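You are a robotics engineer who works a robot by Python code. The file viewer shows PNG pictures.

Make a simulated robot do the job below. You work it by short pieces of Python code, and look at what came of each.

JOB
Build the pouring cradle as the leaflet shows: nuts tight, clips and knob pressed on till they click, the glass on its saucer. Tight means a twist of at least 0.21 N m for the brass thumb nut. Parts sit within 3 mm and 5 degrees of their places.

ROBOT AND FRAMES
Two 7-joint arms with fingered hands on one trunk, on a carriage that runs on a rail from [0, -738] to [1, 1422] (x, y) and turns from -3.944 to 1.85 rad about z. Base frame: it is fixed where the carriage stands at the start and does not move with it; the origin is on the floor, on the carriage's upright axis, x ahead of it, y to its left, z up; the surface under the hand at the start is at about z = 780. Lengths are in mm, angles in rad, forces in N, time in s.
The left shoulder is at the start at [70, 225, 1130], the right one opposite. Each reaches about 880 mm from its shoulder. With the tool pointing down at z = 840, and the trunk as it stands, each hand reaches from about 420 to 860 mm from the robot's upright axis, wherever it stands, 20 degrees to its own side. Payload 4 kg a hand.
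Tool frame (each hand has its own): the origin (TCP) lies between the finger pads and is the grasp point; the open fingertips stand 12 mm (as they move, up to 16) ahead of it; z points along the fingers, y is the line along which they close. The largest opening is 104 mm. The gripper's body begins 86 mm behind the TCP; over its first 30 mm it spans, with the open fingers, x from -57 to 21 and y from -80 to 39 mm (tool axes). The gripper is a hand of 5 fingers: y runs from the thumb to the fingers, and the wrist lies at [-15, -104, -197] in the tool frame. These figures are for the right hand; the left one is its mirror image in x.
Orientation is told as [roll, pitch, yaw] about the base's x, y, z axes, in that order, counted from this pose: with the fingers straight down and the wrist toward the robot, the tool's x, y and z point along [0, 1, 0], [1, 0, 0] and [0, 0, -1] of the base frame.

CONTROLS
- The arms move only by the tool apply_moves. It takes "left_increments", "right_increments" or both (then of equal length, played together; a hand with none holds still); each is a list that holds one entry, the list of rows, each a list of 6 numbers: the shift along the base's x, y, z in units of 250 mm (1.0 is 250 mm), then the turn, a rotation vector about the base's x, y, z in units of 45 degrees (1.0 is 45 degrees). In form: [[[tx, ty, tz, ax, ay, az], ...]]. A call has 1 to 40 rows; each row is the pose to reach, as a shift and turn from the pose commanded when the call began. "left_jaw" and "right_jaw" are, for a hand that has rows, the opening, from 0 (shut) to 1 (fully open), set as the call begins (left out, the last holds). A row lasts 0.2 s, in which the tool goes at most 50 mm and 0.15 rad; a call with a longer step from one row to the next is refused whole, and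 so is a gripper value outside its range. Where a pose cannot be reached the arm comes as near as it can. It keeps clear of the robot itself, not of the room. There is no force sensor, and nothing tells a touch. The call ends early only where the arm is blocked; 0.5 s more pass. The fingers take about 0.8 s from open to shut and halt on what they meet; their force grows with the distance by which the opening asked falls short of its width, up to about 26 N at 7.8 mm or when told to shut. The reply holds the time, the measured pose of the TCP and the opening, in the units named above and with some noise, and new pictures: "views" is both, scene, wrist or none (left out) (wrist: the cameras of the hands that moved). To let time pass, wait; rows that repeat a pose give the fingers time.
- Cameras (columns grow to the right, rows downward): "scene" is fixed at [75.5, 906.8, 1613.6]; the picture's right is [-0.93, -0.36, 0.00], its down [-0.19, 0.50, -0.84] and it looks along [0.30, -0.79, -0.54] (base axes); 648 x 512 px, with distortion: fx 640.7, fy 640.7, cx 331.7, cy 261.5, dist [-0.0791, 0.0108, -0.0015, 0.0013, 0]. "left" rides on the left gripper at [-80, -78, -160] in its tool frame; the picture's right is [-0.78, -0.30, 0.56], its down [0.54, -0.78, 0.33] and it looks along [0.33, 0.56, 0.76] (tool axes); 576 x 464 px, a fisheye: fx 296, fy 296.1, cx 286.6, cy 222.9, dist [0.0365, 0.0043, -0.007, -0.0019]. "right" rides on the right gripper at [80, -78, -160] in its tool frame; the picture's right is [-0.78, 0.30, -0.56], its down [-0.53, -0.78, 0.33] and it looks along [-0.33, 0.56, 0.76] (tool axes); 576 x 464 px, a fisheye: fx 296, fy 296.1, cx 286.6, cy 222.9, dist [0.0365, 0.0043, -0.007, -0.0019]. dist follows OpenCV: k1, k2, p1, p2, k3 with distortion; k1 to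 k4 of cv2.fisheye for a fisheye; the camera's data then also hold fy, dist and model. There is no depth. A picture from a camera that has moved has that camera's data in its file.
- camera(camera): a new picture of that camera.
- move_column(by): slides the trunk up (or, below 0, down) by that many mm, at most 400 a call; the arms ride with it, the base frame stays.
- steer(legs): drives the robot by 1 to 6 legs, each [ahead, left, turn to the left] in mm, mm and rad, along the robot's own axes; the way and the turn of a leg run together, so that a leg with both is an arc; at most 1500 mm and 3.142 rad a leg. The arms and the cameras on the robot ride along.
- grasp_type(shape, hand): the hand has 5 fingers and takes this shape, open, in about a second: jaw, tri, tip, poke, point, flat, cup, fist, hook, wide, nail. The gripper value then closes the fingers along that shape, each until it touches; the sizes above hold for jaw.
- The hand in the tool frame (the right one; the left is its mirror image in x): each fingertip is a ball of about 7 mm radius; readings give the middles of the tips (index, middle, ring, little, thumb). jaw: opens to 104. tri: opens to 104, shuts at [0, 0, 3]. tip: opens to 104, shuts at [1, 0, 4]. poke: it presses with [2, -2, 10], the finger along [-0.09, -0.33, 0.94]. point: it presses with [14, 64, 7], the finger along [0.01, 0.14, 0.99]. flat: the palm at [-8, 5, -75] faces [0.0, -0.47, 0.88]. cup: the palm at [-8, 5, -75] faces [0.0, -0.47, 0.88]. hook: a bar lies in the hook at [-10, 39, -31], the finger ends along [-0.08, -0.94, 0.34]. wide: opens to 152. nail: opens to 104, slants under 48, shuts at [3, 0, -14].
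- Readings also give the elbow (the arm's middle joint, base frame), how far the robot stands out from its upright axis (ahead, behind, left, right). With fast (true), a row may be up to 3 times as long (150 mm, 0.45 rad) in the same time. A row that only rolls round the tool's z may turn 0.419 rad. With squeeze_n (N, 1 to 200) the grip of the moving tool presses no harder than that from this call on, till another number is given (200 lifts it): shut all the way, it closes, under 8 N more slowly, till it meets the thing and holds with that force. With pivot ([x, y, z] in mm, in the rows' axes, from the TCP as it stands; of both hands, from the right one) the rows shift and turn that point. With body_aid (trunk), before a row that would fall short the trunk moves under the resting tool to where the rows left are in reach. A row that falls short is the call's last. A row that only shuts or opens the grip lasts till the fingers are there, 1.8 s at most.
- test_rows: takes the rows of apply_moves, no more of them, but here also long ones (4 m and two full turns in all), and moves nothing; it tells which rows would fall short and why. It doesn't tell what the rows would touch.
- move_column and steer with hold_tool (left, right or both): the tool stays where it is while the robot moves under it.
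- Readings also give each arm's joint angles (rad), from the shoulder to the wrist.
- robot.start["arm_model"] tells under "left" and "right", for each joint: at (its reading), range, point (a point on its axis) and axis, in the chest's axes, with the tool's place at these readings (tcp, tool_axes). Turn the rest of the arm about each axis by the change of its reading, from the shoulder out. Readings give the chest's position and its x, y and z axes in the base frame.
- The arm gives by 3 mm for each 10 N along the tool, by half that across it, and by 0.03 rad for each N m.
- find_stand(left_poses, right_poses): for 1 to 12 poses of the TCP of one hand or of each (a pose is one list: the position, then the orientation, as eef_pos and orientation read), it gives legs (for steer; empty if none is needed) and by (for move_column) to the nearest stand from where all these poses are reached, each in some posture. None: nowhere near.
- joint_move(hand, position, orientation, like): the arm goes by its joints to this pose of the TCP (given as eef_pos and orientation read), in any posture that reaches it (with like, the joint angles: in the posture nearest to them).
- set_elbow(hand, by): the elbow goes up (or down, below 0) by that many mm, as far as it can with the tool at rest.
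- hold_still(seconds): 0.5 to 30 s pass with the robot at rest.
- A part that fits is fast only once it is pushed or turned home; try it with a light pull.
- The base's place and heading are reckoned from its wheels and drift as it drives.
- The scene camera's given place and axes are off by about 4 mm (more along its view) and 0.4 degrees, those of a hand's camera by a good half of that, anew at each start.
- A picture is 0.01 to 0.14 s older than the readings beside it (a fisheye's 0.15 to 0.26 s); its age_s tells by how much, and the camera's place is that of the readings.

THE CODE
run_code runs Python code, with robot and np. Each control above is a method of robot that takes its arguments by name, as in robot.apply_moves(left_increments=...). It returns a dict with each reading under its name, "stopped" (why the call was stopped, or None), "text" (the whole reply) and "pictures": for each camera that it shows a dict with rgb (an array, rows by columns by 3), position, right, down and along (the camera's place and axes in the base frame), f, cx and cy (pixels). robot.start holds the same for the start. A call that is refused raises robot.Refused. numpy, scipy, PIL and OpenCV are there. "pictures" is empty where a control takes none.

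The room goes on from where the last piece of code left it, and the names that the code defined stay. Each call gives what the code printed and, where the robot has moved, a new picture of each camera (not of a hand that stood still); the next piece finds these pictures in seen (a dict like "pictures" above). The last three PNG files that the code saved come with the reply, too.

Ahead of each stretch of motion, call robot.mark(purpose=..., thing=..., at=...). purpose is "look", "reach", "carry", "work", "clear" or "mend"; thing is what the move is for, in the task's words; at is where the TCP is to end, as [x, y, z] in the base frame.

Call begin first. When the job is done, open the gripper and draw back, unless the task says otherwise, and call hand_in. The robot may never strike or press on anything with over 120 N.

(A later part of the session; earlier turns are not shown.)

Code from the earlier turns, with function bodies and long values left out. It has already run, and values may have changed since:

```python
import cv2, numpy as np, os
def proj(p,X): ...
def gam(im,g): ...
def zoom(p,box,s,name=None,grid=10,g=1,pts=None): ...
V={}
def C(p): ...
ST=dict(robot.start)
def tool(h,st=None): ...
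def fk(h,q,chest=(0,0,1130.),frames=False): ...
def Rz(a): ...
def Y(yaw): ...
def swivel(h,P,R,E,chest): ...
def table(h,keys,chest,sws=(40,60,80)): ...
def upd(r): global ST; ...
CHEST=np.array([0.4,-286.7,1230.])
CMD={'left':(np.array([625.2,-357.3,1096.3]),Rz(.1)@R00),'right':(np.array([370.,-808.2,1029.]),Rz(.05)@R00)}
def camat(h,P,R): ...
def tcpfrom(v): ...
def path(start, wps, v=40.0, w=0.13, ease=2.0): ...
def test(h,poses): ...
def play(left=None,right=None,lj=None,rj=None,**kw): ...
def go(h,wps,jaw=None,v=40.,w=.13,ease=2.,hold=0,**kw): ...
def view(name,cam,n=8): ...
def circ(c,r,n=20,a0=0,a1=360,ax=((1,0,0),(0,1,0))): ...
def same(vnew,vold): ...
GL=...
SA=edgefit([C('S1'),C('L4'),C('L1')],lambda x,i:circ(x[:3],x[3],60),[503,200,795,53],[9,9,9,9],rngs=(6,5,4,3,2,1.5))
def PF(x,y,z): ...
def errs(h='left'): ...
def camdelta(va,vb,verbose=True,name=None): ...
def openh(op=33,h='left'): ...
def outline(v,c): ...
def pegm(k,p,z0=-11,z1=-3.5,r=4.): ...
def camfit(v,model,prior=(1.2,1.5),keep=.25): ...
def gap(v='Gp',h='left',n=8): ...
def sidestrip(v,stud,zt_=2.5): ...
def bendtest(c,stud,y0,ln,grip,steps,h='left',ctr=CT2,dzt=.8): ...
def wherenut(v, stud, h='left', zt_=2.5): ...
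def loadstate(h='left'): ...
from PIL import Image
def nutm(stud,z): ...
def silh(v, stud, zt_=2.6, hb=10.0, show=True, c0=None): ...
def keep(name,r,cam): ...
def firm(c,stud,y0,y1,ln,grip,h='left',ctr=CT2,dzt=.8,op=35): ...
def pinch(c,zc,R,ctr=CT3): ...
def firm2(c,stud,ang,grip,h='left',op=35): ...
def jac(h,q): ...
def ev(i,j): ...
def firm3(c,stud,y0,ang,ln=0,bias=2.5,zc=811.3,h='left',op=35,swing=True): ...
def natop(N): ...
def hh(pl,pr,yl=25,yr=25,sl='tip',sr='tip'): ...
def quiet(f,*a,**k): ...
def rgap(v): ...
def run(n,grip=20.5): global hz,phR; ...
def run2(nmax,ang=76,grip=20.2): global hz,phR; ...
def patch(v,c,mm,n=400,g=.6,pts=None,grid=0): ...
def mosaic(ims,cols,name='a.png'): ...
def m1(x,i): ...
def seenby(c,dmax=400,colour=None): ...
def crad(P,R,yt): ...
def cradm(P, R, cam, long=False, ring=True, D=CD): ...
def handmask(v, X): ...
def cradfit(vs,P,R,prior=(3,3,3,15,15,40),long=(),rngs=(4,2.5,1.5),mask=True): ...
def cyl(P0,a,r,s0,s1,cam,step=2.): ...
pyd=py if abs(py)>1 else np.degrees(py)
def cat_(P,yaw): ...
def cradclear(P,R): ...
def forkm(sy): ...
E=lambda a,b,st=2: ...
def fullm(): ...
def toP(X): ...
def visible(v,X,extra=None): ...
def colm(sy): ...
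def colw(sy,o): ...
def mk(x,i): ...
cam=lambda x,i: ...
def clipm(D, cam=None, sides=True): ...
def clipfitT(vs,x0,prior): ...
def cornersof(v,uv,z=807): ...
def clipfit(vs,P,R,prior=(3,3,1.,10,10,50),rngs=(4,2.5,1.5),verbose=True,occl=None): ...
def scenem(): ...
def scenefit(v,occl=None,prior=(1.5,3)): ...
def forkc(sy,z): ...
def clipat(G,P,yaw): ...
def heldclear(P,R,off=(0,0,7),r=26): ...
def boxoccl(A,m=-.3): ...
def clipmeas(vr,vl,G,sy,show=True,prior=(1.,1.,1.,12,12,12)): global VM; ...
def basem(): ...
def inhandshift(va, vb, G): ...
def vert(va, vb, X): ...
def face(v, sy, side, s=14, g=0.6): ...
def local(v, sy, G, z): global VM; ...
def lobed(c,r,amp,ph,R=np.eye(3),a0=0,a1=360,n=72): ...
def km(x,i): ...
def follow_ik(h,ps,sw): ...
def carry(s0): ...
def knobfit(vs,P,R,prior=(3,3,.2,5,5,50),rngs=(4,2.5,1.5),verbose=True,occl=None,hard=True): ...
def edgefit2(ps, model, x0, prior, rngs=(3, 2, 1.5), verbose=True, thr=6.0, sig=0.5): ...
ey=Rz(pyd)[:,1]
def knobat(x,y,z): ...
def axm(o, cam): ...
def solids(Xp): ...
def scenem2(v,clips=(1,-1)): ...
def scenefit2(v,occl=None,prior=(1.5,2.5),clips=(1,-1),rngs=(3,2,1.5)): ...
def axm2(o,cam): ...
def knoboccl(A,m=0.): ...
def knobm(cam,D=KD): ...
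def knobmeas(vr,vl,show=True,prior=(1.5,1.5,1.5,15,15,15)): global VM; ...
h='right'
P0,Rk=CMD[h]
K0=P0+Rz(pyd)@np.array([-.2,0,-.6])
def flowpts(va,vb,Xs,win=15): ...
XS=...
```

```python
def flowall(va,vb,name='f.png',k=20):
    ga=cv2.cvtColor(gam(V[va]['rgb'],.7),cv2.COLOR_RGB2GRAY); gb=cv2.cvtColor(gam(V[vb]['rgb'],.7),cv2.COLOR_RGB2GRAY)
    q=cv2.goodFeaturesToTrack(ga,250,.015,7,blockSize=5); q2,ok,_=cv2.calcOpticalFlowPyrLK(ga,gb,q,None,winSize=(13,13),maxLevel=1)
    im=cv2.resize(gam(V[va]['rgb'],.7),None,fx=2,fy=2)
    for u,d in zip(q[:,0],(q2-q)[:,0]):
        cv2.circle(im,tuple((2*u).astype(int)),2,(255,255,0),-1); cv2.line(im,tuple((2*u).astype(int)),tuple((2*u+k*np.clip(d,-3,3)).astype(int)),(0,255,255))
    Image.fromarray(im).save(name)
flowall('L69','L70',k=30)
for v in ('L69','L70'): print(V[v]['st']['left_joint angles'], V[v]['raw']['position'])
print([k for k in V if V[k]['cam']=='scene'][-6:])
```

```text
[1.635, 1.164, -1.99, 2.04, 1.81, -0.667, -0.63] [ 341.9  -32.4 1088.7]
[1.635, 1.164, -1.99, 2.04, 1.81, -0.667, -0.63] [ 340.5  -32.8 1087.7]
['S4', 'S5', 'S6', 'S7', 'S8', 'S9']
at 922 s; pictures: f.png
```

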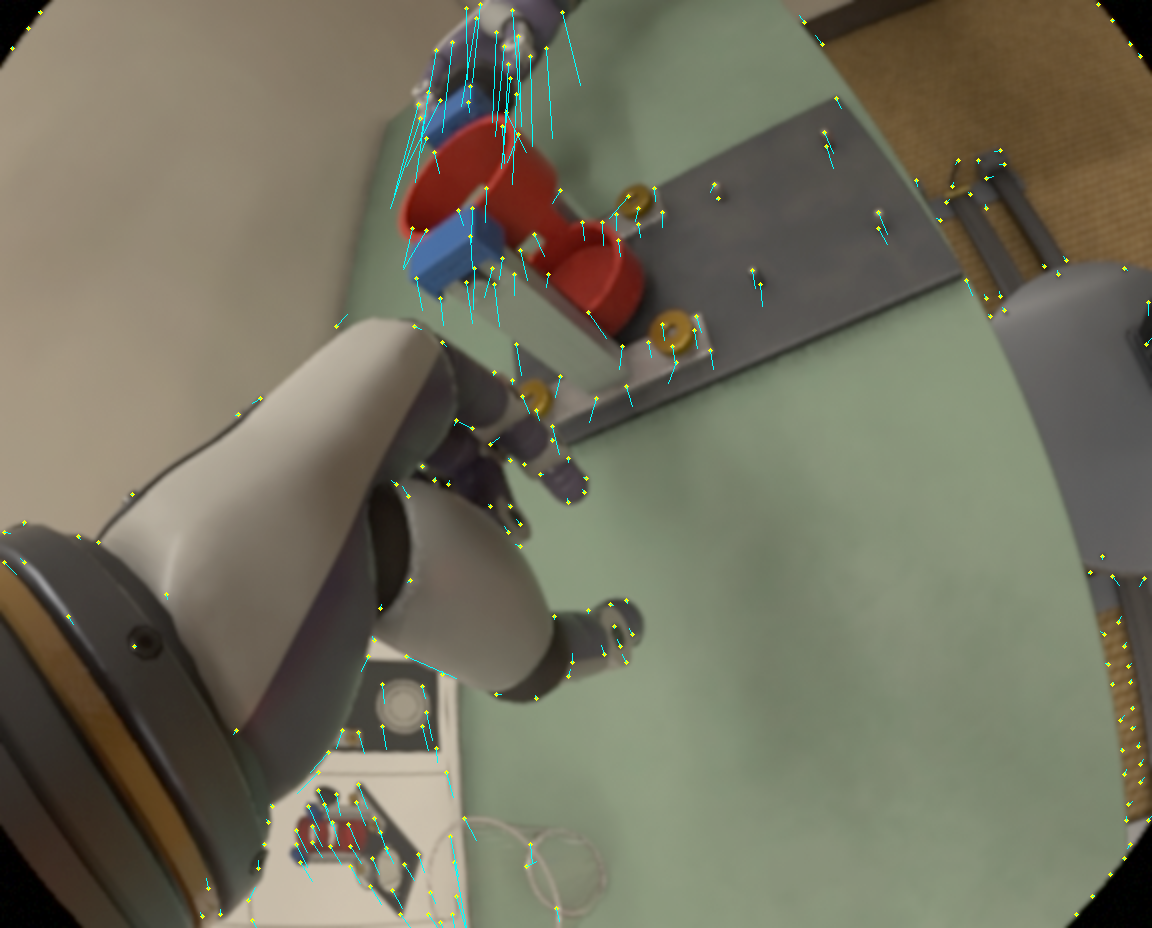

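```python
go(h,[(K0+ey*27,Rk)],v=2.5,ease=1,hold=1)
view('R84','right'); V['R84']['dv']=V['R83']['dv']
view('L71','left'); same('L71','L70')
A=knobmeas('R84','L71')
print(errs('right'), toP(CMD['right'][0]), ST['right_fingertips'], ST['right_width'])
camdelta('R83','R84')
flowpts('L70','L71',XS)
```

```text
R84 dv [-2.24 -1.46  1.   -0.54 -0.2  -2.03] n 221 med 0.22
L71 dv [-0.87 -2.46  1.2  -2.32  1.75  0.07] n 312 med 0.28
tcp-cmd [ 2.17 -3.84  1.95]
by the hand face [   0.56 -116.34  923.25] hub [  0.62 -85.84 923.32]
fit [-0.03 -0.51  0.06 28.21  0.88  6.2 ] sd [0.2  0.46 0.18 7.99 8.86 8.18] n 62 med 0.30
own picture face [   0.5  -116.85  923.31] hub [  0.37 -86.36 924.24]
fit [  0.47   0.98  -0.18  10.33   3.92 -11.5 ] sd [0.13 0.24 0.11 8.03 8.48 7.07] n 93 med 0.31
both face [   1.03 -115.89  923.13] hub [  1.25 -85.42 924.38]
(array([ 1.37, -5.24, -0.87]), np.float64(-1.6230535792848997), np.float64(-4.435243836259345)) [  -0.3  -108.79  922.03] [[9.0, 27.9, 4.0], [-9.4, 27.8, 3.4], [-24.8, -4.1, -66.3], [-36.4, -7.0, -71.3], [-0.2, -31.7, 3.4]] 43.8
hand moved [ 0.48  0.67 -0.11] turned mrad [ 0.2   0.18 -1.24] sd [0.1  0.18 0.08] n 120 med 0.07
nutNL [335. 166.] [0.15 0.46] along ey mm 0.71
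nutNR [316.  99.] [0.02 0.11] along ey mm 0.25
pegFL [376. 136.] [0.06 0.29] along ey mm 0.44
pegNL [439. 107.] [0.09 0.29] along ey mm 0.43
corner [481. 136.] [-0.01  0.41] along ey mm 0.43
clipL [220. 122.] [-0.39  0.7 ] along ey mm 1.00
clipR [223.  55.] [-0.6   0.61] along ey mm 1.64
ring [257.  65.] [-0.17  0.31] along ey mm 0.58
ring2 [198. 108.] [-0.24  0.36] along ey mm 0.69
cup [305. 130.] [-0.06  0.49] along ey mm 0.84
at 923 s; pictures: scene, a.png
```

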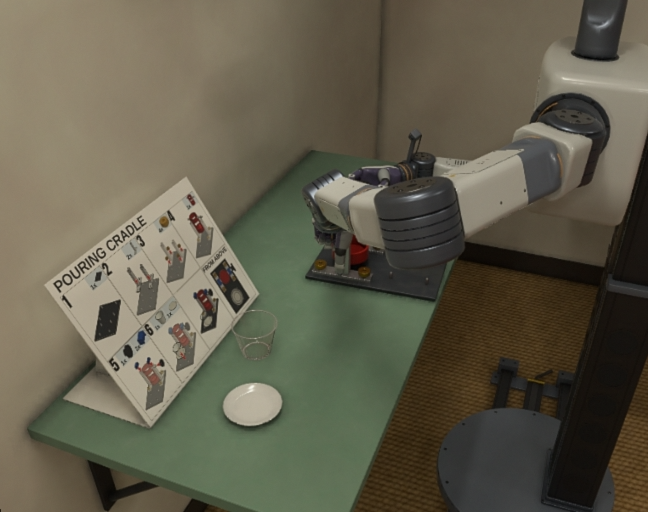

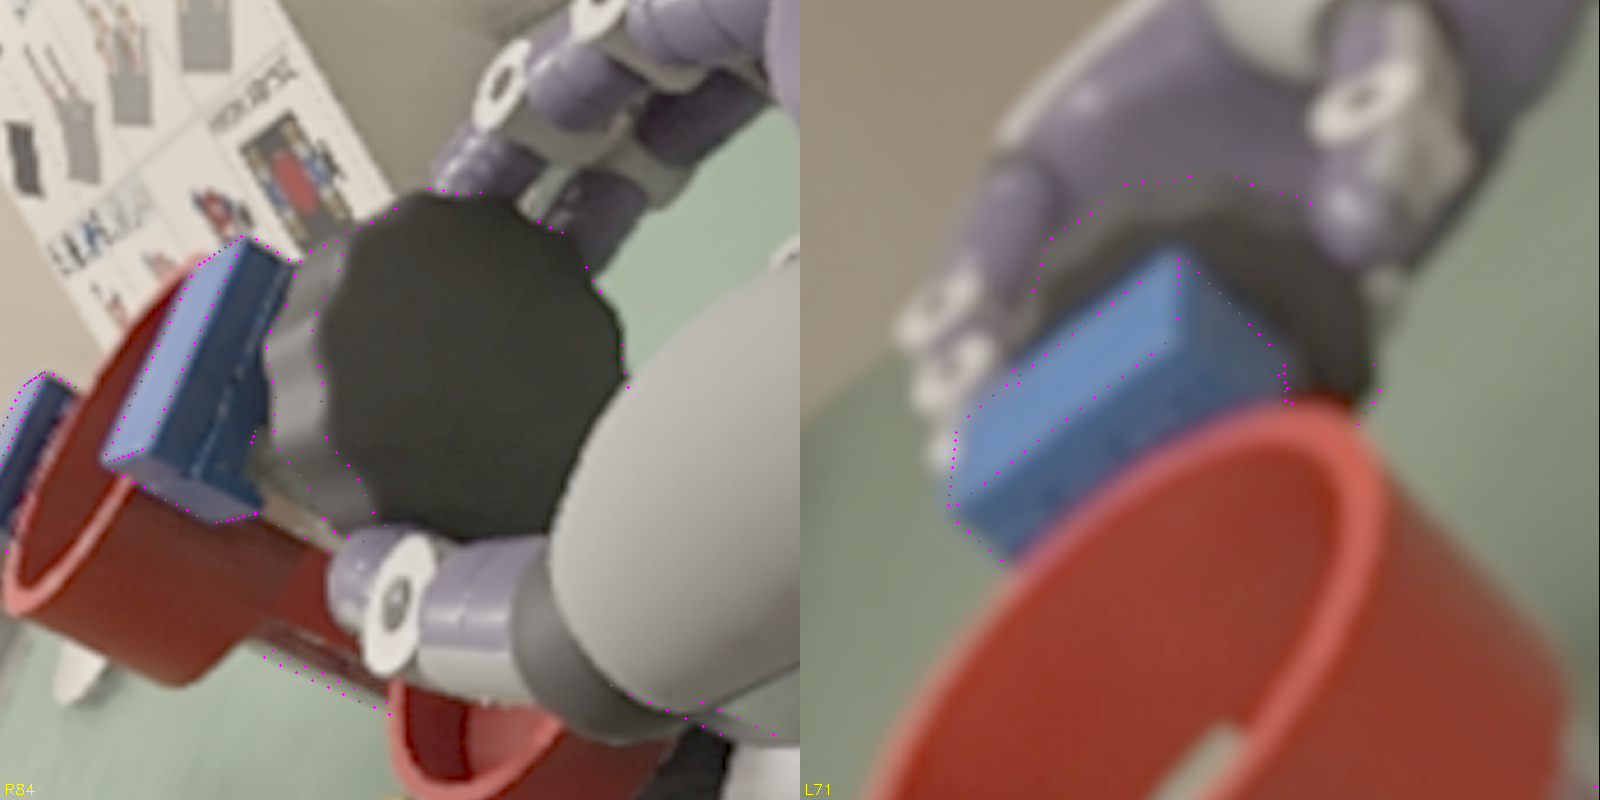

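```python
robot.mark(purpose='work',thing='knob',at=list(K0+ey*13))
go(h,[(K0+ey*13,Rk)],v=3.5,ease=1.5,hold=2)
view('R85','right'); V['R85']['dv']=V['R82']['dv']
view('L72','left'); same('L72','L69')
A=knobmeas('R85','L72')
print(errs('right'), toP(CMD['right'][0]), ST['right_fingertips'], ST['right_width'])
camdelta('R84','R85')
flowpts('L71','L72',XS)
```

```text
R85 dv [-3.23 -1.02  0.97 -1.81  1.34 -0.58] n 223 med 0.28
L72 dv [-0.79 -0.27  0.72 -2.04  2.18 -1.15] n 325 med 0.27
tcp-cmd [1.05 6.1  1.92]
by the hand face [  -0.54 -120.4   923.23] hub [ -0.63 -89.9  923.23]
fit [ 0.   -0.01  0.55 30.43 -3.23 11.25] sd [0.22 0.47 0.18 8.16 8.83 8.46] n 63 med 0.29
own picture face [  -0.54 -120.42  923.77] hub [ -0.97 -89.93 924.69]
fit [  1.     2.25  -0.87  -0.12  -1.5  -14.86] sd [0.13 0.24 0.11 7.49 8.51 6.45] n 94 med 0.33
both face [   0.58 -118.22  922.91] hub [  0.61 -87.74 923.82]
(array([ 0.33,  3.28, -0.72]), np.float64(2.387256476548086), np.float64(1.3903771516758332)) [  -0.3  -122.79  922.03] [[8.1, 29.3, 3.9], [-9.2, 28.2, 4.5], [-24.8, -4.1, -66.3], [-36.4, -7.0, -71.3], [-0.2, -31.7, 3.4]] 43.5
hand moved [-1.12 -4.96  0.66] turned mrad [-2.74 -0.99  3.67] sd [0.12 0.27 0.12] n 120 med 0.21
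nutNL [335. 166.] [-0.29 -1.72] along ey mm -2.53
nutNR [316.  99.] [ 0.12 -1.17] along ey mm -2.42
pegFL [377. 136.] [-0.35 -1.45] along ey mm -2.26
pegNL [439. 107.] [-0.67 -1.64] along ey mm -2.54
corner [481. 136.] [-0.59 -1.48] along ey mm -1.97
clipL [220. 122.] [ 2.93 -4.21] along ey mm -5.99
clipR [223.  55.] [ 0.64 -1.44] along ey mm -3.70
ring [257.  65.] [ 0.62 -2.22] along ey mm -4.28
ring2 [198. 109.] [ 0.52 -3.26] along ey mm -5.92
cup [305. 131.] [-0.57 -1.33] along ey mm -2.58
at 925 s; pictures: scene, right, a.png
```

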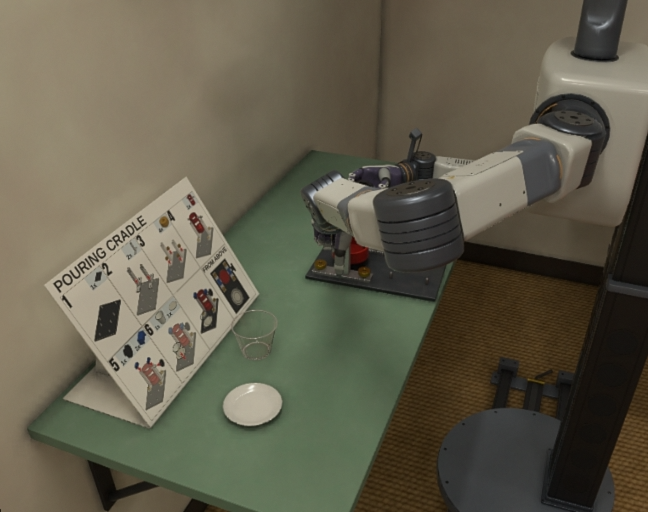

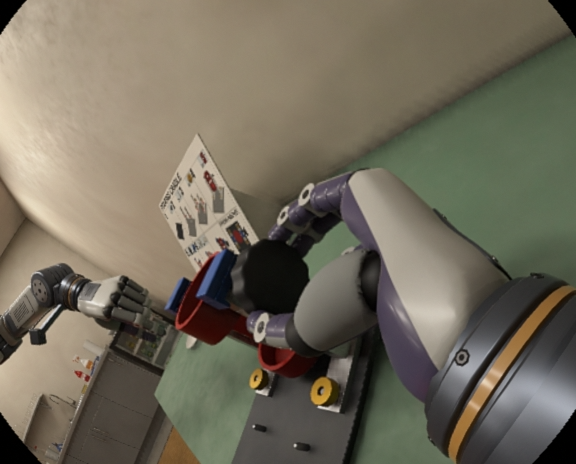

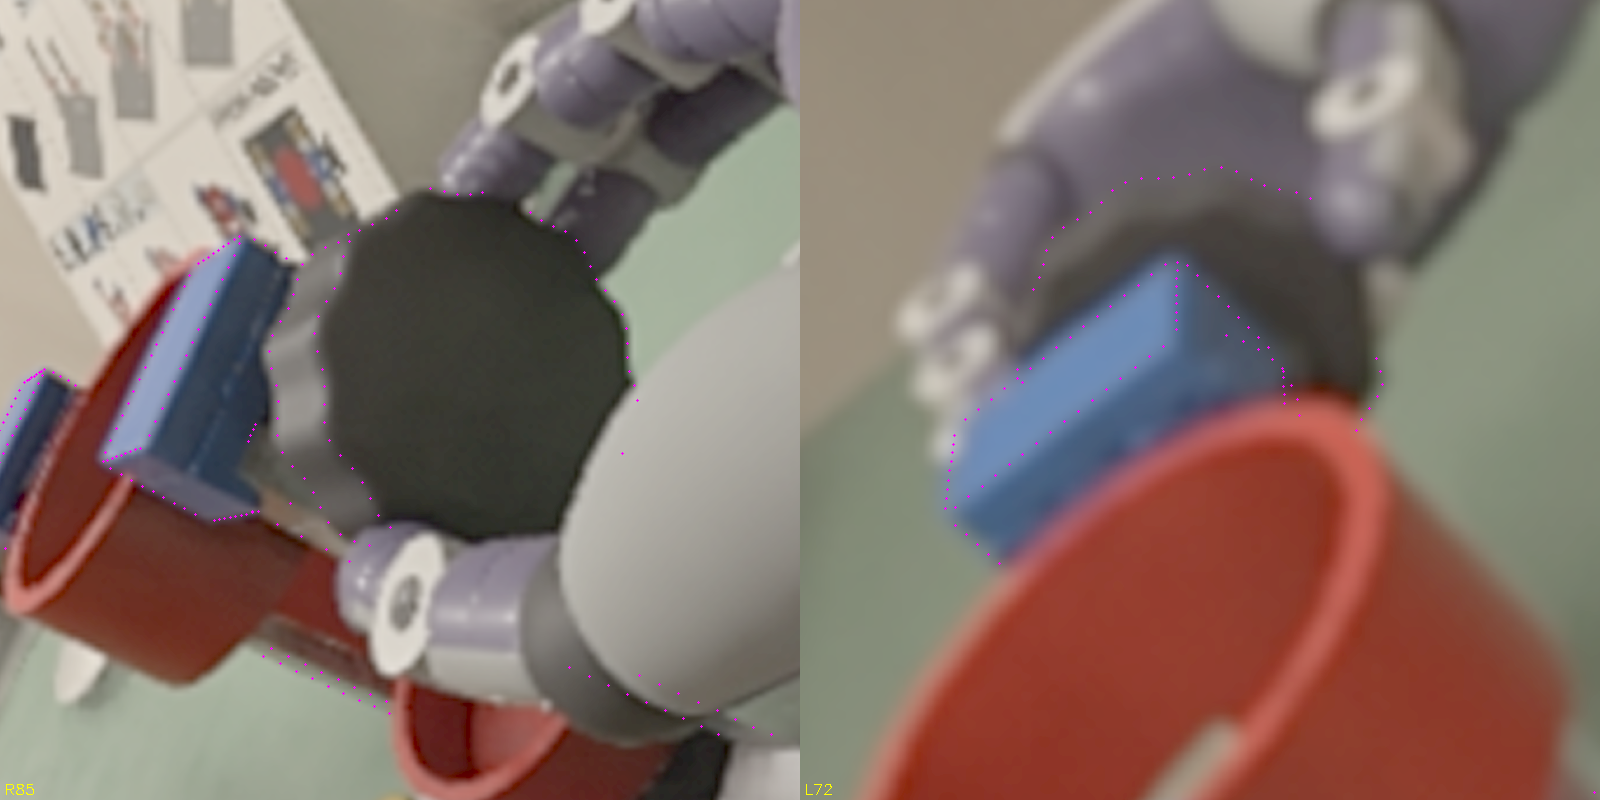

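```python
Pk=K0+ey*18.3
for dx,dy,dz,yw in ((-60,-215,935,12),(-80,-215,935,12),(-90,-220,925,8),(-70,-220,940,20)):
    P=PF(dx,dy,dz); R=Rz(yw)@Rk; c=camat('right',P,R)
    print(dx,dy,dz,yw,[proj(c,X).round(0) for X in (PF(-150,0,800),PF(-191,-41,800),PF(-191,41,800),PF(0,-118,923),PF(0,0,950))], test('right',[(Pk-ey*45,Rk),(P,R)]))
SP=PF(-150,0,0)
print(SP, (np.array([385.0,-261.8])+[389.8,-343.9]+np.array([303.7,-266.3])+[307.6,-348.6])/4)
for yw in (-87,-77,-67):
    print(yw); table('left',[('place',(346.5,-305,795),Y(yw)),('above',(346.5,-305,860),Y(yw)),('glass',(346.5,-305,900),Y(yw))],CHEST,(30,50,70))
for yw in (-60,-30,0):
    print(yw); table('left',[('sauc',(500,202,785),Y(yw)),('above',(500,202,900),Y(yw)),('glass',(564,61,835),Y(yw))],CHEST,(30,50,70))
print(swivel('left',*CMD['left'],np.array(ST['left_elbow']),CHEST), ST['left_joint angles'])
print([ (j['range']) for j in robot.start['arm_model']['left']['joints']] if 'joints' in robot.start['arm_model']['left'] else robot.start['arm_model']['left'].keys())
```

```text
-60 -215 935 12 [array([256., 375.]), array([255., 411.]), array([234., 390.]), array([266., 230.]), array([214., 232.])] every row is in reach
-80 -215 935 12 [array([262., 362.]), array([262., 397.]), array([240., 379.]), array([275., 214.]), array([221., 220.])] every row is in reach
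-90 -220 925 8 [array([254., 363.]), array([256., 397.]), array([233., 382.]), array([264., 209.]), array([211., 220.])] every row is in reach
-70 -220 940 20 [array([267., 348.]), array([263., 383.]), array([245., 361.]), array([282., 213.]), array([232., 209.])] every row is in reach
[ 346.55 -305.43    0.  ] [ 346.52 -305.15]
-87
  place  |  0.2  0.3 -0.8  2.0  0.8 -1.3 -0.6 z916 m0.5 |  0.5  0.5 -1.1  2.0  0.9 -1.1 -0.4 z966 m0.5 |  0.8  0.6 -1.5  2.0  1.0 -0.9 -0.2 z1023 m0.5
  above  |  0.3  0.3 -0.8  2.1  0.8 -1.5 -0.5 z921 m0.4 |  0.6  0.5 -1.1  2.1  1.0 -1.2 -0.3 z977 m0.4 |  0.9  0.6 -1.4  2.1  1.0 -1.0 -0.1 z1054 m0.4
  glass  |  0.4  0.3 -0.8  2.2  0.9 -1.6 -0.4 z930 m0.3 |  0.6  0.5 -1.0  2.2  1.0 -1.3 -0.2 z982 m0.3 |  1.0  0.6 -1.4  2.2  1.1 -1.1 -0.0 z1063 m0.3
-77
  place  |  0.2  0.4 -0.8  2.0  0.7 -1.3 -0.4 z914 m0.5 |  0.5  0.5 -1.1  2.0  0.7 -1.1 -0.1 z963 m0.5 |  0.8  0.6 -1.5  2.0  0.8 -0.9  0.1 z1029 m0.5
  above  |  0.3  0.4 -0.8  2.2  0.7 -1.4 -0.3 z924 m0.4 |  0.5  0.5 -1.1  2.2  0.8 -1.2 -0.1 z973 m0.4 |  0.9  0.6 -1.5  2.2  0.8 -1.0  0.2 z1050 m0.4
  glass  |  0.4  0.3 -0.8  2.2  0.8 -1.6 -0.2 z927 m0.3 |  0.6  0.5 -1.1  2.2  0.9 -1.3  0.0 z988 m0.3 |  0.9  0.6 -1.4  2.2  0.9 -1.1  0.2 z1059 m0.3
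-67
  place  |  0.2  0.4 -0.9  2.1  0.5 -1.2 -0.2 z917 m0.4 |  0.4  0.5 -1.2  2.1  0.6 -1.1  0.1 z959 m0.4 |  0.8  0.6 -1.6  2.1  0.6 -0.9  0.4 z1024 m0.4
  above  |  0.3  0.4 -0.8  2.2  0.6 -1.4 -0.1 z921 m0.3 |  0.6  0.5 -1.1  2.2  0.7 -1.2  0.2 z978 m0.3 |  0.9  0.6 -1.5  2.2  0.7 -1.0  0.4 z1044 m0.3
  glass  |  0.3  0.3 -0.8  2.3  0.6 -1.6 -0.1 z923 m0.2 |  0.6  0.5 -1.1  2.3  0.7 -1.3  0.2 z983 m0.2 |  1.0  0.6 -1.5  2.3  0.8 -1.1  0.5 z1066 m0.2
-60
   sauc  |  0.3  0.6  0.2  1.1  1.1 -1.6 -1.5 z982 m0.4 |  0.3  0.8 -0.0  1.1  1.4 -1.4 -1.4 z1010 m0.6 |  0.4  1.0 -0.4  1.1  1.7 -1.2 -1.4 z1053 m0.8
  above  |  0.4  0.7  0.3  1.3  1.2 -1.8 -1.3 z1003 m0.2 |  0.3  0.9  0.0  1.3  1.5 -1.6 -1.2 z1045 m0.4 |  0.4  1.1 -0.3  1.3  1.8 -1.3 -1.2 z1102 m0.7
  glass  |  0.4  0.6 -0.0  1.3  1.1 -1.5 -1.1 z976 m0.5 |  0.5  0.7 -0.3  1.3  1.3 -1.3 -1.0 z1011 m0.7 |  0.6  0.9 -0.7  1.3  1.6 -1.1 -1.0 z1067 m0.9
-30
   sauc  |  0.1  0.6  0.4  1.4  1.0 -1.3 -1.0 z951 m0.7 |  0.1  0.8  0.1  1.4  1.2 -1.1 -0.9 z991 m0.9 |  0.1  1.0 -0.2  1.4  1.5 -0.9 -0.8 z1045 m1.1
  above  |  0.2  0.7  0.4  1.6  1.0 -1.6 -0.8 z977 m0.5 |  0.1  0.9  0.2  1.6  1.3 -1.3 -0.7 z1027 m0.7 |  0.0  1.1  0.0  1.6  1.5 -1.1 -0.6 z1084 m0.9
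  glass  |  0.3  0.5  0.1  1.6  0.8 -1.3 -0.6 z949 m0.7 |  0.3  0.8 -0.2  1.6  1.0 -1.1 -0.4 z997 m0.9 |  0.4  1.0 -0.6  1.6  1.2 -0.9 -0.3 z1051 m0.9
0
   sauc  |  0.0  0.5  0.4  1.6  0.7 -1.2 -0.4 z933 m0.8 | -0.0  0.7  0.2  1.6  0.8 -1.0 -0.1 z977 m0.9 | -0.1  0.9 -0.1  1.6  0.9 -0.8  0.1 z1028 m0.9
  above  |  0.1  0.6  0.4  1.8  0.7 -1.4 -0.2 z957 m0.6 | -0.0  0.9  0.3  1.8  0.9 -1.2 -0.0 z1012 m0.7 | -0.1  1.1  0.1  1.8  1.0 -1.0  0.2 z1075 m0.7
  glass  |  0.2  0.5  0.0  1.7  0.4 -1.3  0.1 z936 m0.7 |  0.3  0.7 -0.3  1.7  0.6 -1.1  0.3 z986 m0.8 |  0.4  0.9 -0.6  1.7  0.7 -1.0  0.6 z1044 m0.8
103.26312550559062 [1.635, 1.164, -1.99, 2.04, 1.81, -0.667, -0.63]
dict_keys(['at', 'range', 'point', 'axis', 'slides', 'tcp', 'tool_axes'])
at 925 s; pictures: scene
```

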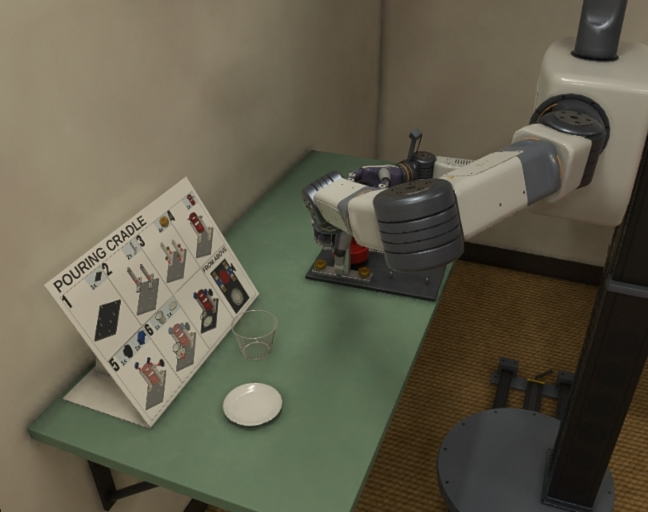

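```python
PR=PF(-40,-210,940); RR=Rz(8)@Rk
robot.mark(purpose='clear',thing='knob',at=list(PR))
go(h,[(Pk,Rk)],v=4,ease=1,hold=1)
print(errs('right'))
openh(70,'right')
print(ST['right_fingertips'])
go(h,[(Pk-ey*35,Rk,15),(PR,RR,30)],ease=2,hold=1)
view('R86','right'); view('L73','left'); same('L73','L69')
VM=2; scenefit2('R86'); VM=-1
mosaic([patch('R86',PF(0,-80,900),110,800,g=.55),patch('L73',PF(0,-20,900),130,800,g=.5)],2)
flowpts('L69','L73',XS)
```

```text
(array([ 0.38, -0.22, -0.83]), np.float64(1.376933951753084), np.float64(-1.1028780411014913))
[[9.4, 42.9, 3.8], [-7.4, 43.2, 4.2], [-25.2, -7.5, -56.0], [-36.0, -7.9, -62.1], [-0.2, -43.9, 2.7]]
R86 dv [-3.01 -1.7   1.87 -1.78  0.27 -0.48] n 229 med 0.26
nutNL [335. 165.] [-0.18 -0.01] along ey mm -0.09
nutNR [316.  99.] [-0.33  0.28] along ey mm 0.40
pegFL [376. 135.] [-0.05  0.23] along ey mm 0.29
pegNL [439. 106.] [-0.13 -0.04] along ey mm -0.15
corner [481. 135.] [-0.13 -0.01] along ey mm -0.10
clipL [220. 121.] [ 1.04 -0.99] along ey mm -1.43
clipR [223.  55.] [ 0.12 -0.06] along ey mm -0.17
ring [257.  64.] [-0.07 -0.14] along ey mm -0.29
ring2 [199. 108.] [-0.02 -0.48] along ey mm -0.86
cup [305. 130.] [-0.13 -0.15] along ey mm -0.32
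at 930 s; pictures: scene, right, a.png
```

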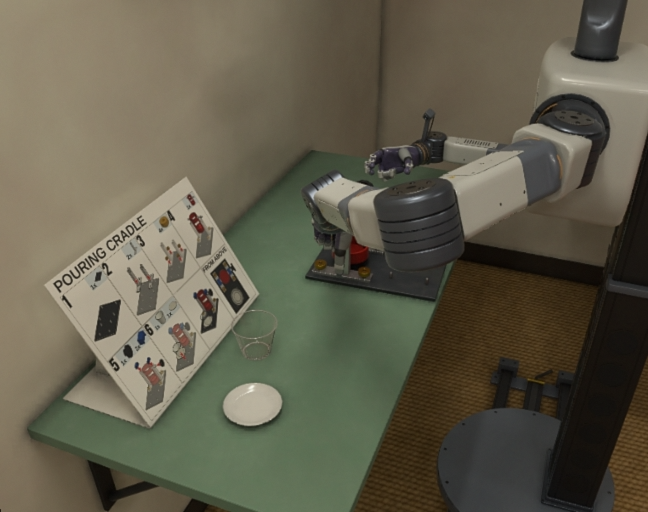

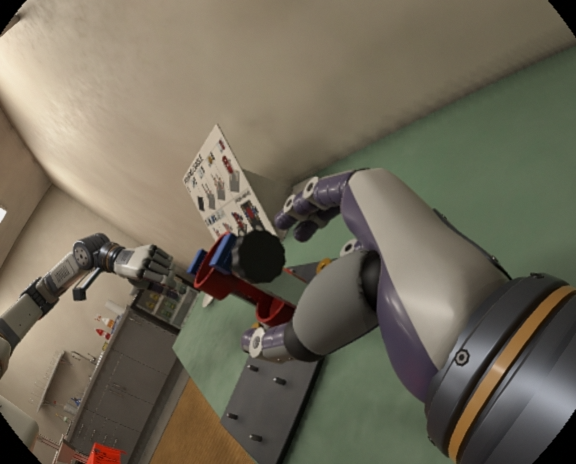

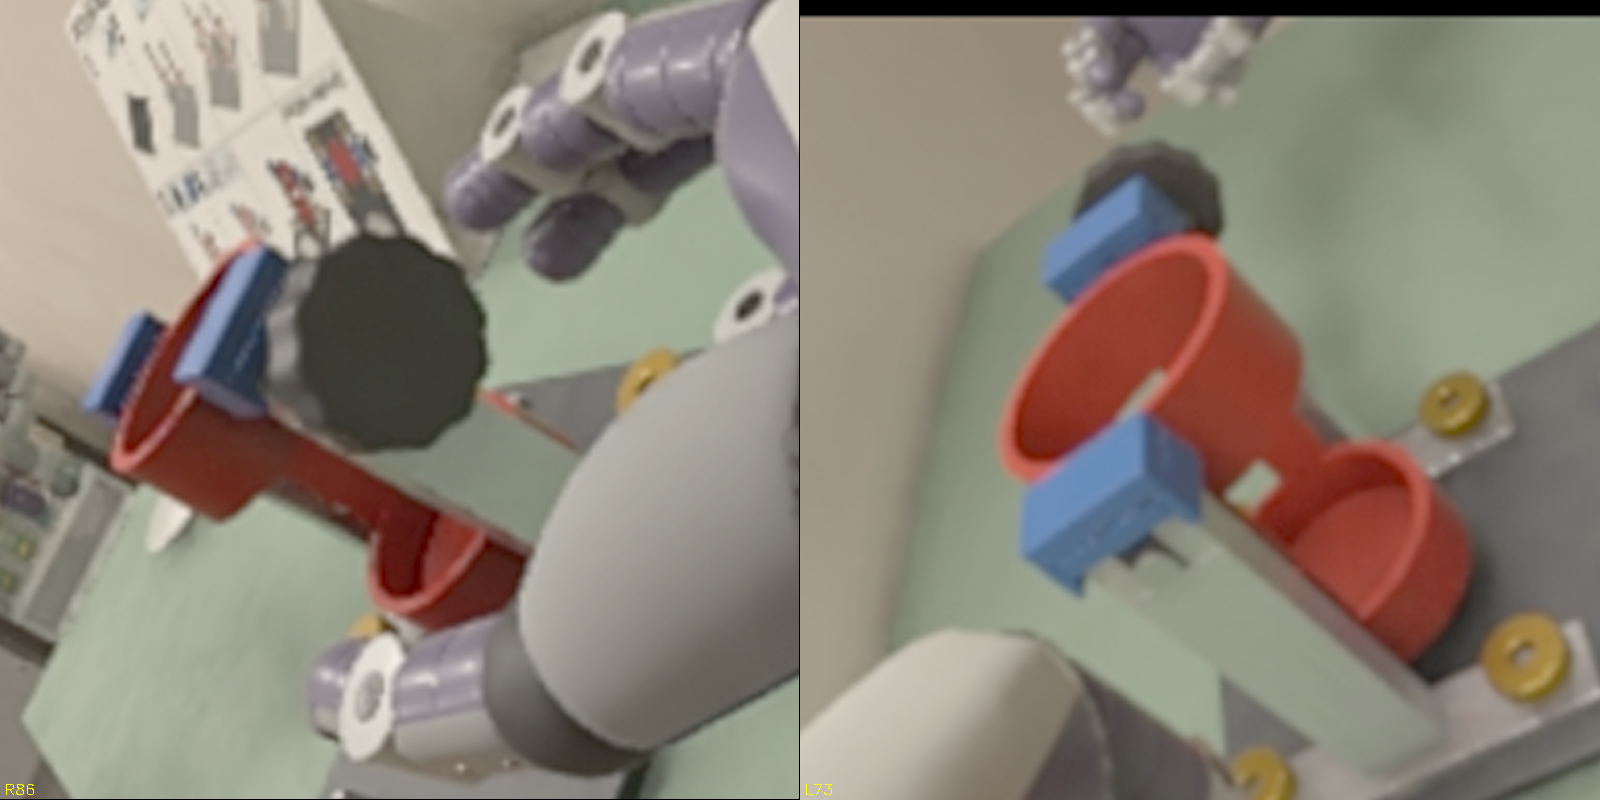

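```python
VM=2; scenefit2('L73'); VM=-1
A0=(PF(0,-118,923.4),Rz(pyd)@np.array([[1,0,0],[0,0,-1],[0,1,0.]])@np.eye(3))
print(A[1][:,2],A0[1][:,2])
Ak,pp=knobfit(['R86','L73'],PF(0,-118,923.4),A[1],prior=(2,3,2,15,15,15),rngs=(3,2,1.2),occl=knoboccl((PF(0,-118,923.4),A[1]),-.5))
print('knob face',toP(Ak[0]))
view('S10','scene',12)
print(SA,GL)
mosaic([patch('S10',np.array([500.5,202.3,790]),75,600,g=.8),patch('S10',np.array([563.6,61.2,815]),75,600,g=.8),patch('L73',np.array([563.6,61.2,815]),75,600,g=.6),patch('R86',Ak[0],50,600,g=.5,pts=pp[0])],2)
```

```text
L73 dv [-0.91 -0.98  0.91 -2.22  2.47 -0.47] n 319 med 0.25
[ 0.06 -1.   -0.03] [ 0.06 -1.    0.  ]
fit [ 0.69  0.87 -0.67  6.34  3.9  -5.8 ] sd [0.1  0.21 0.1  8.12 8.31 7.88] n 140 med 0.18
knob face [   0.74 -117.17  922.73]
[500.5  203.   792.97  52.06] [563.64  61.9  849.46  43.7 ]
at 930 s; pictures: a.png
```

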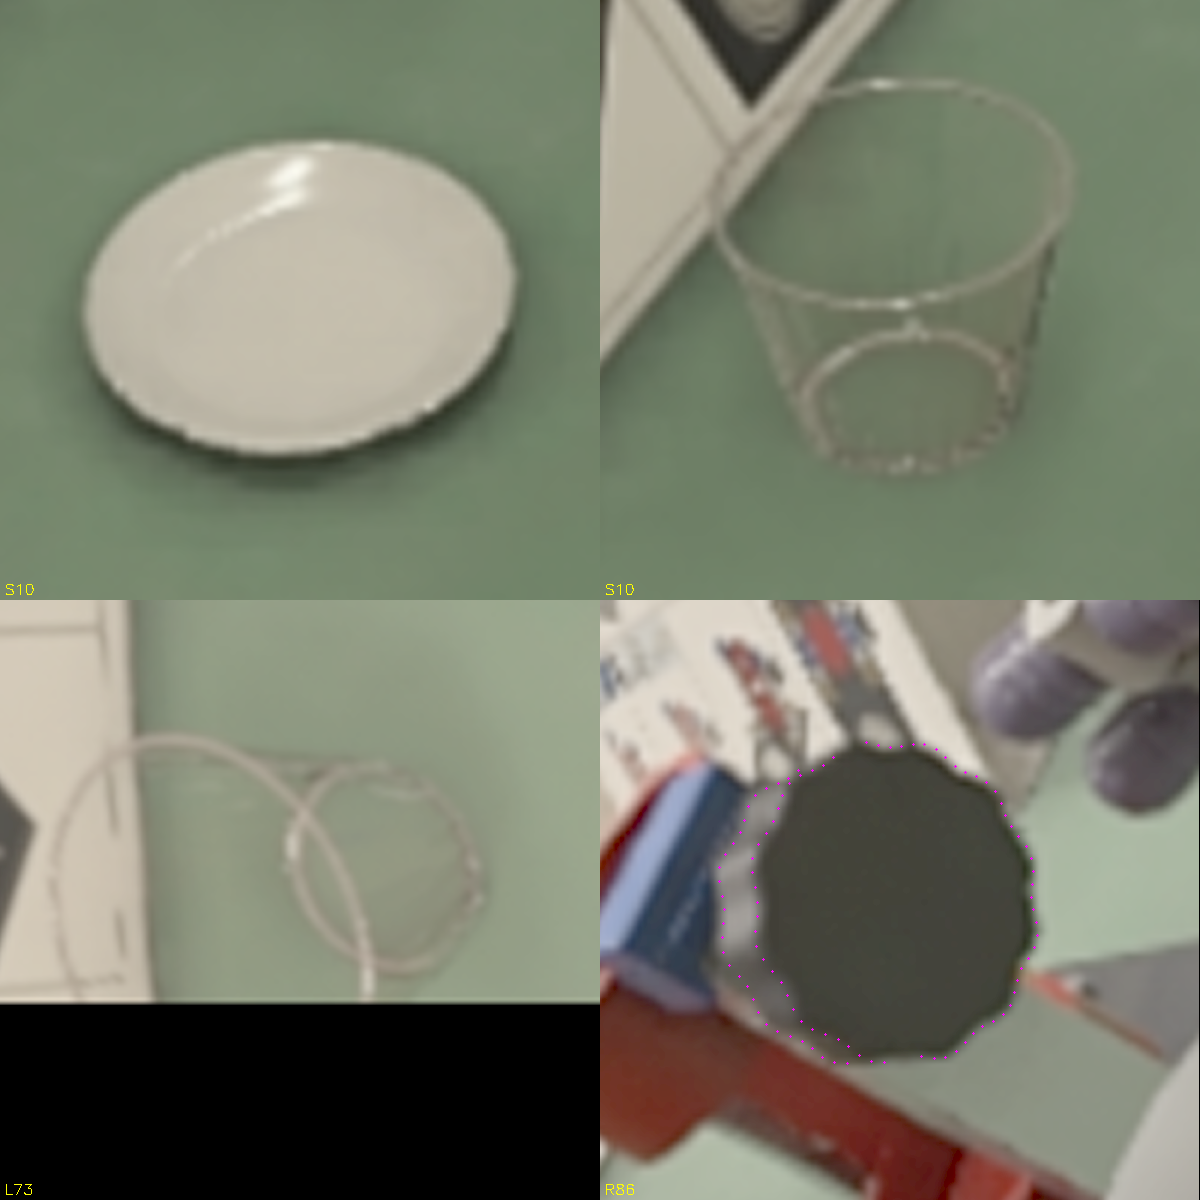

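```python
h='left'
RS=Y(-25); PS0=np.array([490.,195.,890.])
robot.mark(purpose='reach',thing='saucer',at=[500.5,202.5,793.])
r=upd(robot.grasp_type(shape='wide',hand='left'))
print(ST['left_fingertips'],ST['left_width'],ST['left_eef_pos'],errs('left'))
ps=path(CMD[h],[((450,60,925),Y(-48)),(PS0,RS)],v=42)
print(len(ps),test(h,ps+[(np.array([500,202,790.]),RS)]))
```

```text
[[-3.2, 78.8, -13.0], [10.8, 78.3, -10.7], [29.3, 75.4, -12.1], [47.2, 68.4, -27.3], [0.3, -81.6, -13.9]] 151.0 [439.7, -84.5, 927.2] (array([ 0.12,  0.63, -3.  ]), np.float64(-0.4553533340488161), np.float64(0.1625651198728723))
9 every row is in reach
at 931 s; pictures: scene, left
```

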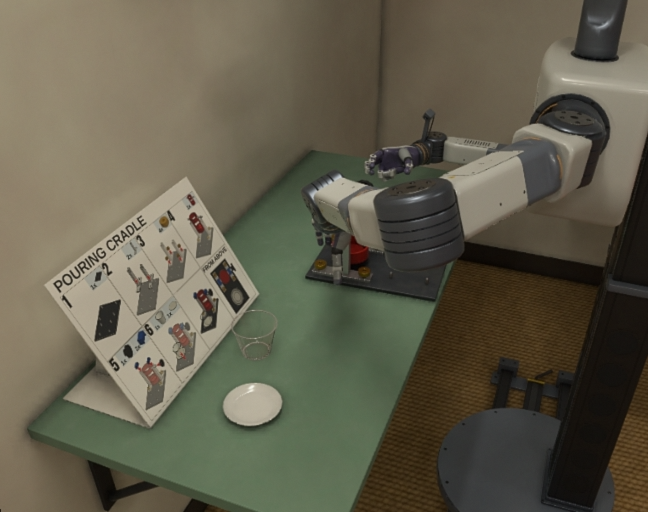

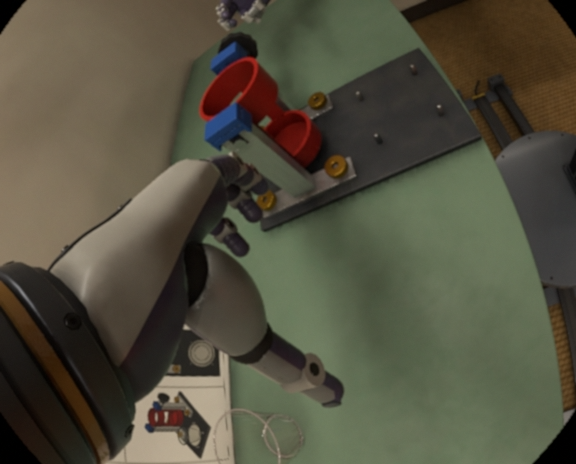

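```python
ps=path(CMD[h],[((455,60,920),Y(-48)),((497,200,870),RS)],v=40)
play(left=ps+[ps[-1]],lj=.8)
print(ST['left_fingertips'],ST['left_width'],ST['left_elbow'],ST['left_joint angles'],errs('left'))
view('L74','left')
print(ST.get('chest_position',[ (k,ST[k]) for k in ST if 'chest' in k]))
mosaic([patch('L74',np.array([500.5,202.3,790]),75,700,g=.7,pts=circ((500.5,202.5,793),52,40)[0]),patch('L74',np.array([563.6,61.2,815]),75,700,g=.6,pts=np.vstack([circ((563.6,61.5,849.5),43.7,30)[0],circ((563.6,61.5,782),26.3,20)[0]]))],2)
```

```text
[[-6.1, 68.3, -2.4], [11.3, 67.6, -1.0], [27.8, 68.9, -5.4], [42.7, 65.6, -25.8], [0.0, -69.9, -2.9]] 122.0 [124.5, 276.3, 1218.4] [1.477, 1.452, -1.976, 1.573, 1.963, -0.483, -0.62] (array([ 0.65,  0.45, -2.92]), np.float64(-3.661679360411026), np.float64(-5.094142053629439))
[('chest position', [0.6, -287.5, 1231.7]), ('chest axes', [[1.0, 0.0015, 0.0], [-0.0015, 1.0, 0.0001], [0.0, -0.0001, 1.0]])]
at 933 s; pictures: scene, left, a.png
```

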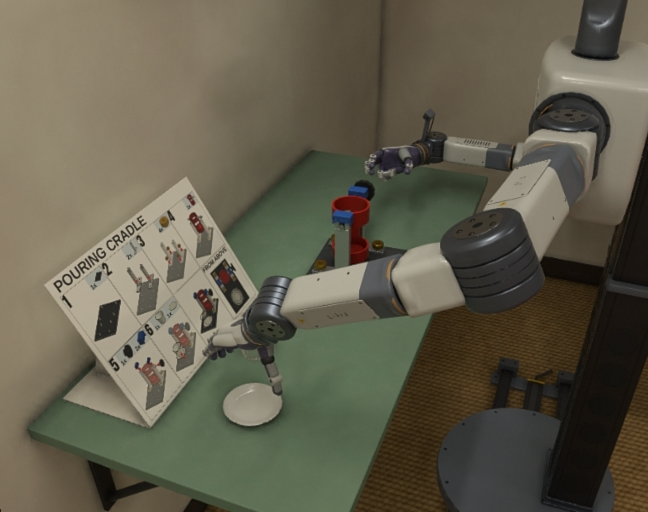

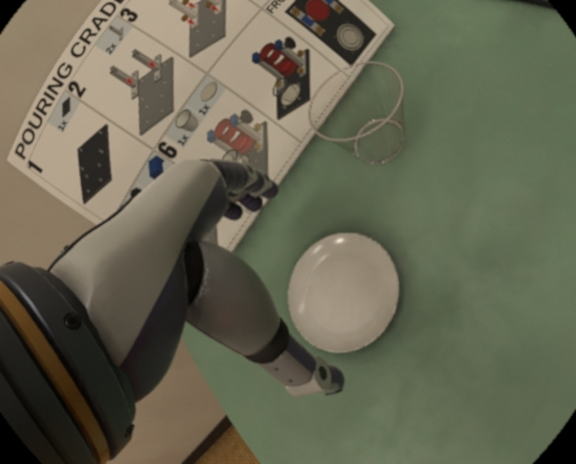

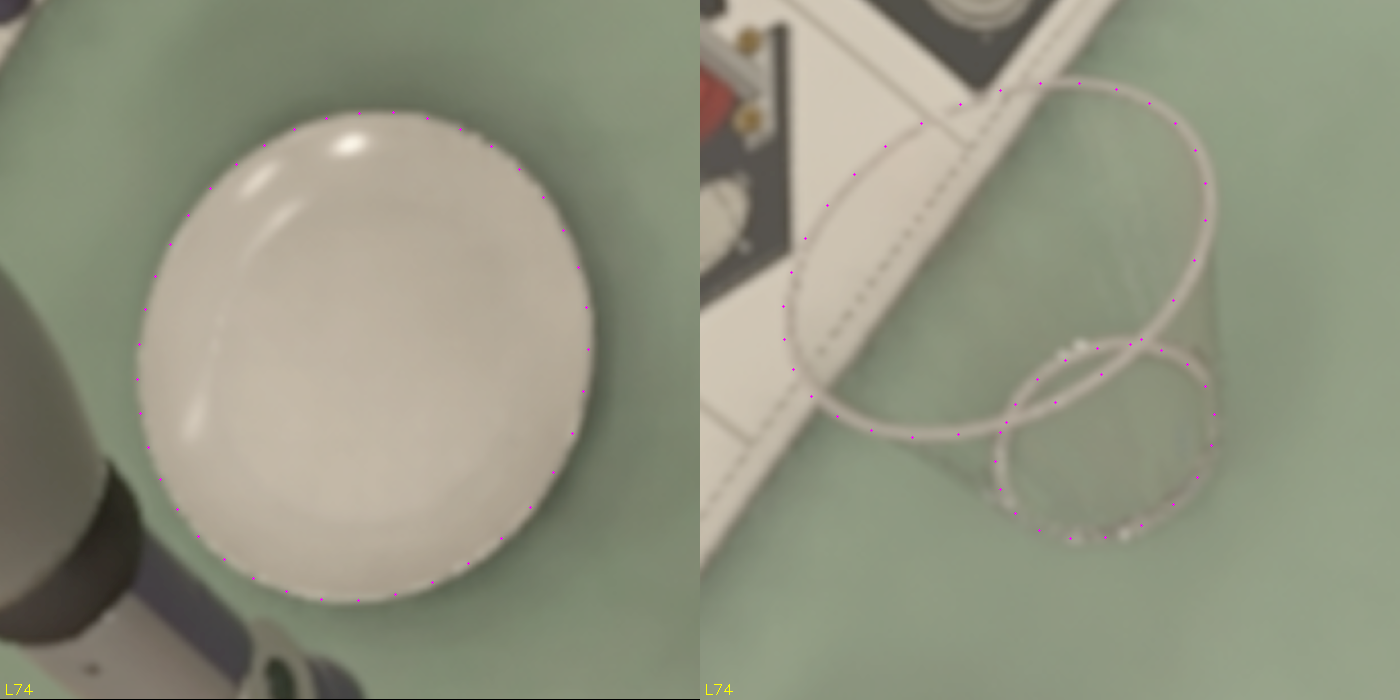

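```python
view('S11','scene',12)
x=edgefit2([C('L74'),C('S10')],lambda x,i:circ(x[:3],x[3],72),[500.5,202.5,793,52],[3,3,3,3],rngs=(3,2,1.5),thr=4)
x1=edgefit2([C('L74')],lambda x,i:circ(x[:3],x[3],72),x,[3,3,.3,3],rngs=(2,1.5),thr=4)
Pt,Rt=tcpfrom('L74'); print('tcp',Pt,'cmd',CMD['left'][0],'eef',tool('left')[0],'fk',fk('left',ST['left_joint angles'],CHEST)[0])
T=np.array(ST['left_fingertips']); Tw=T@Rt.T+Pt
p=C('L74')
g=[]
for yy in range(-90,-19,10):
    for zz in range(-70,11,10): g.append(Pt+Rt@np.array([0,yy,zz]))
a=zoom(p,(230,310,360,410),6,g=.55,grid=0,pts=np.vstack([np.array(g),Tw]))
b=zoom(p,(190,140,320,240),6,g=.5,grid=0,pts=Tw)
c=zoom(C('S11'),(190,310,320,410),6,g=.7,grid=0,pts=Tw)
d=zoom(p,(255,0,385,100),6,g=.7,grid=0)
mosaic([a,b,c,d],2)
```

```text
fit [500.   202.29 793.1   52.17] sd [0.11 0.07 0.19 0.06] n 144 med 0.13
fit [499.91 202.27 793.1   52.17] sd [0.16 0.09 0.3  0.09] n 72 med 0.09
tcp [497.39 199.86 867.63] cmd [497. 200. 870.] eef [497.4 200.5 868.4] fk [497.89 200.41 865.75]
at 933 s; pictures: a.png
```

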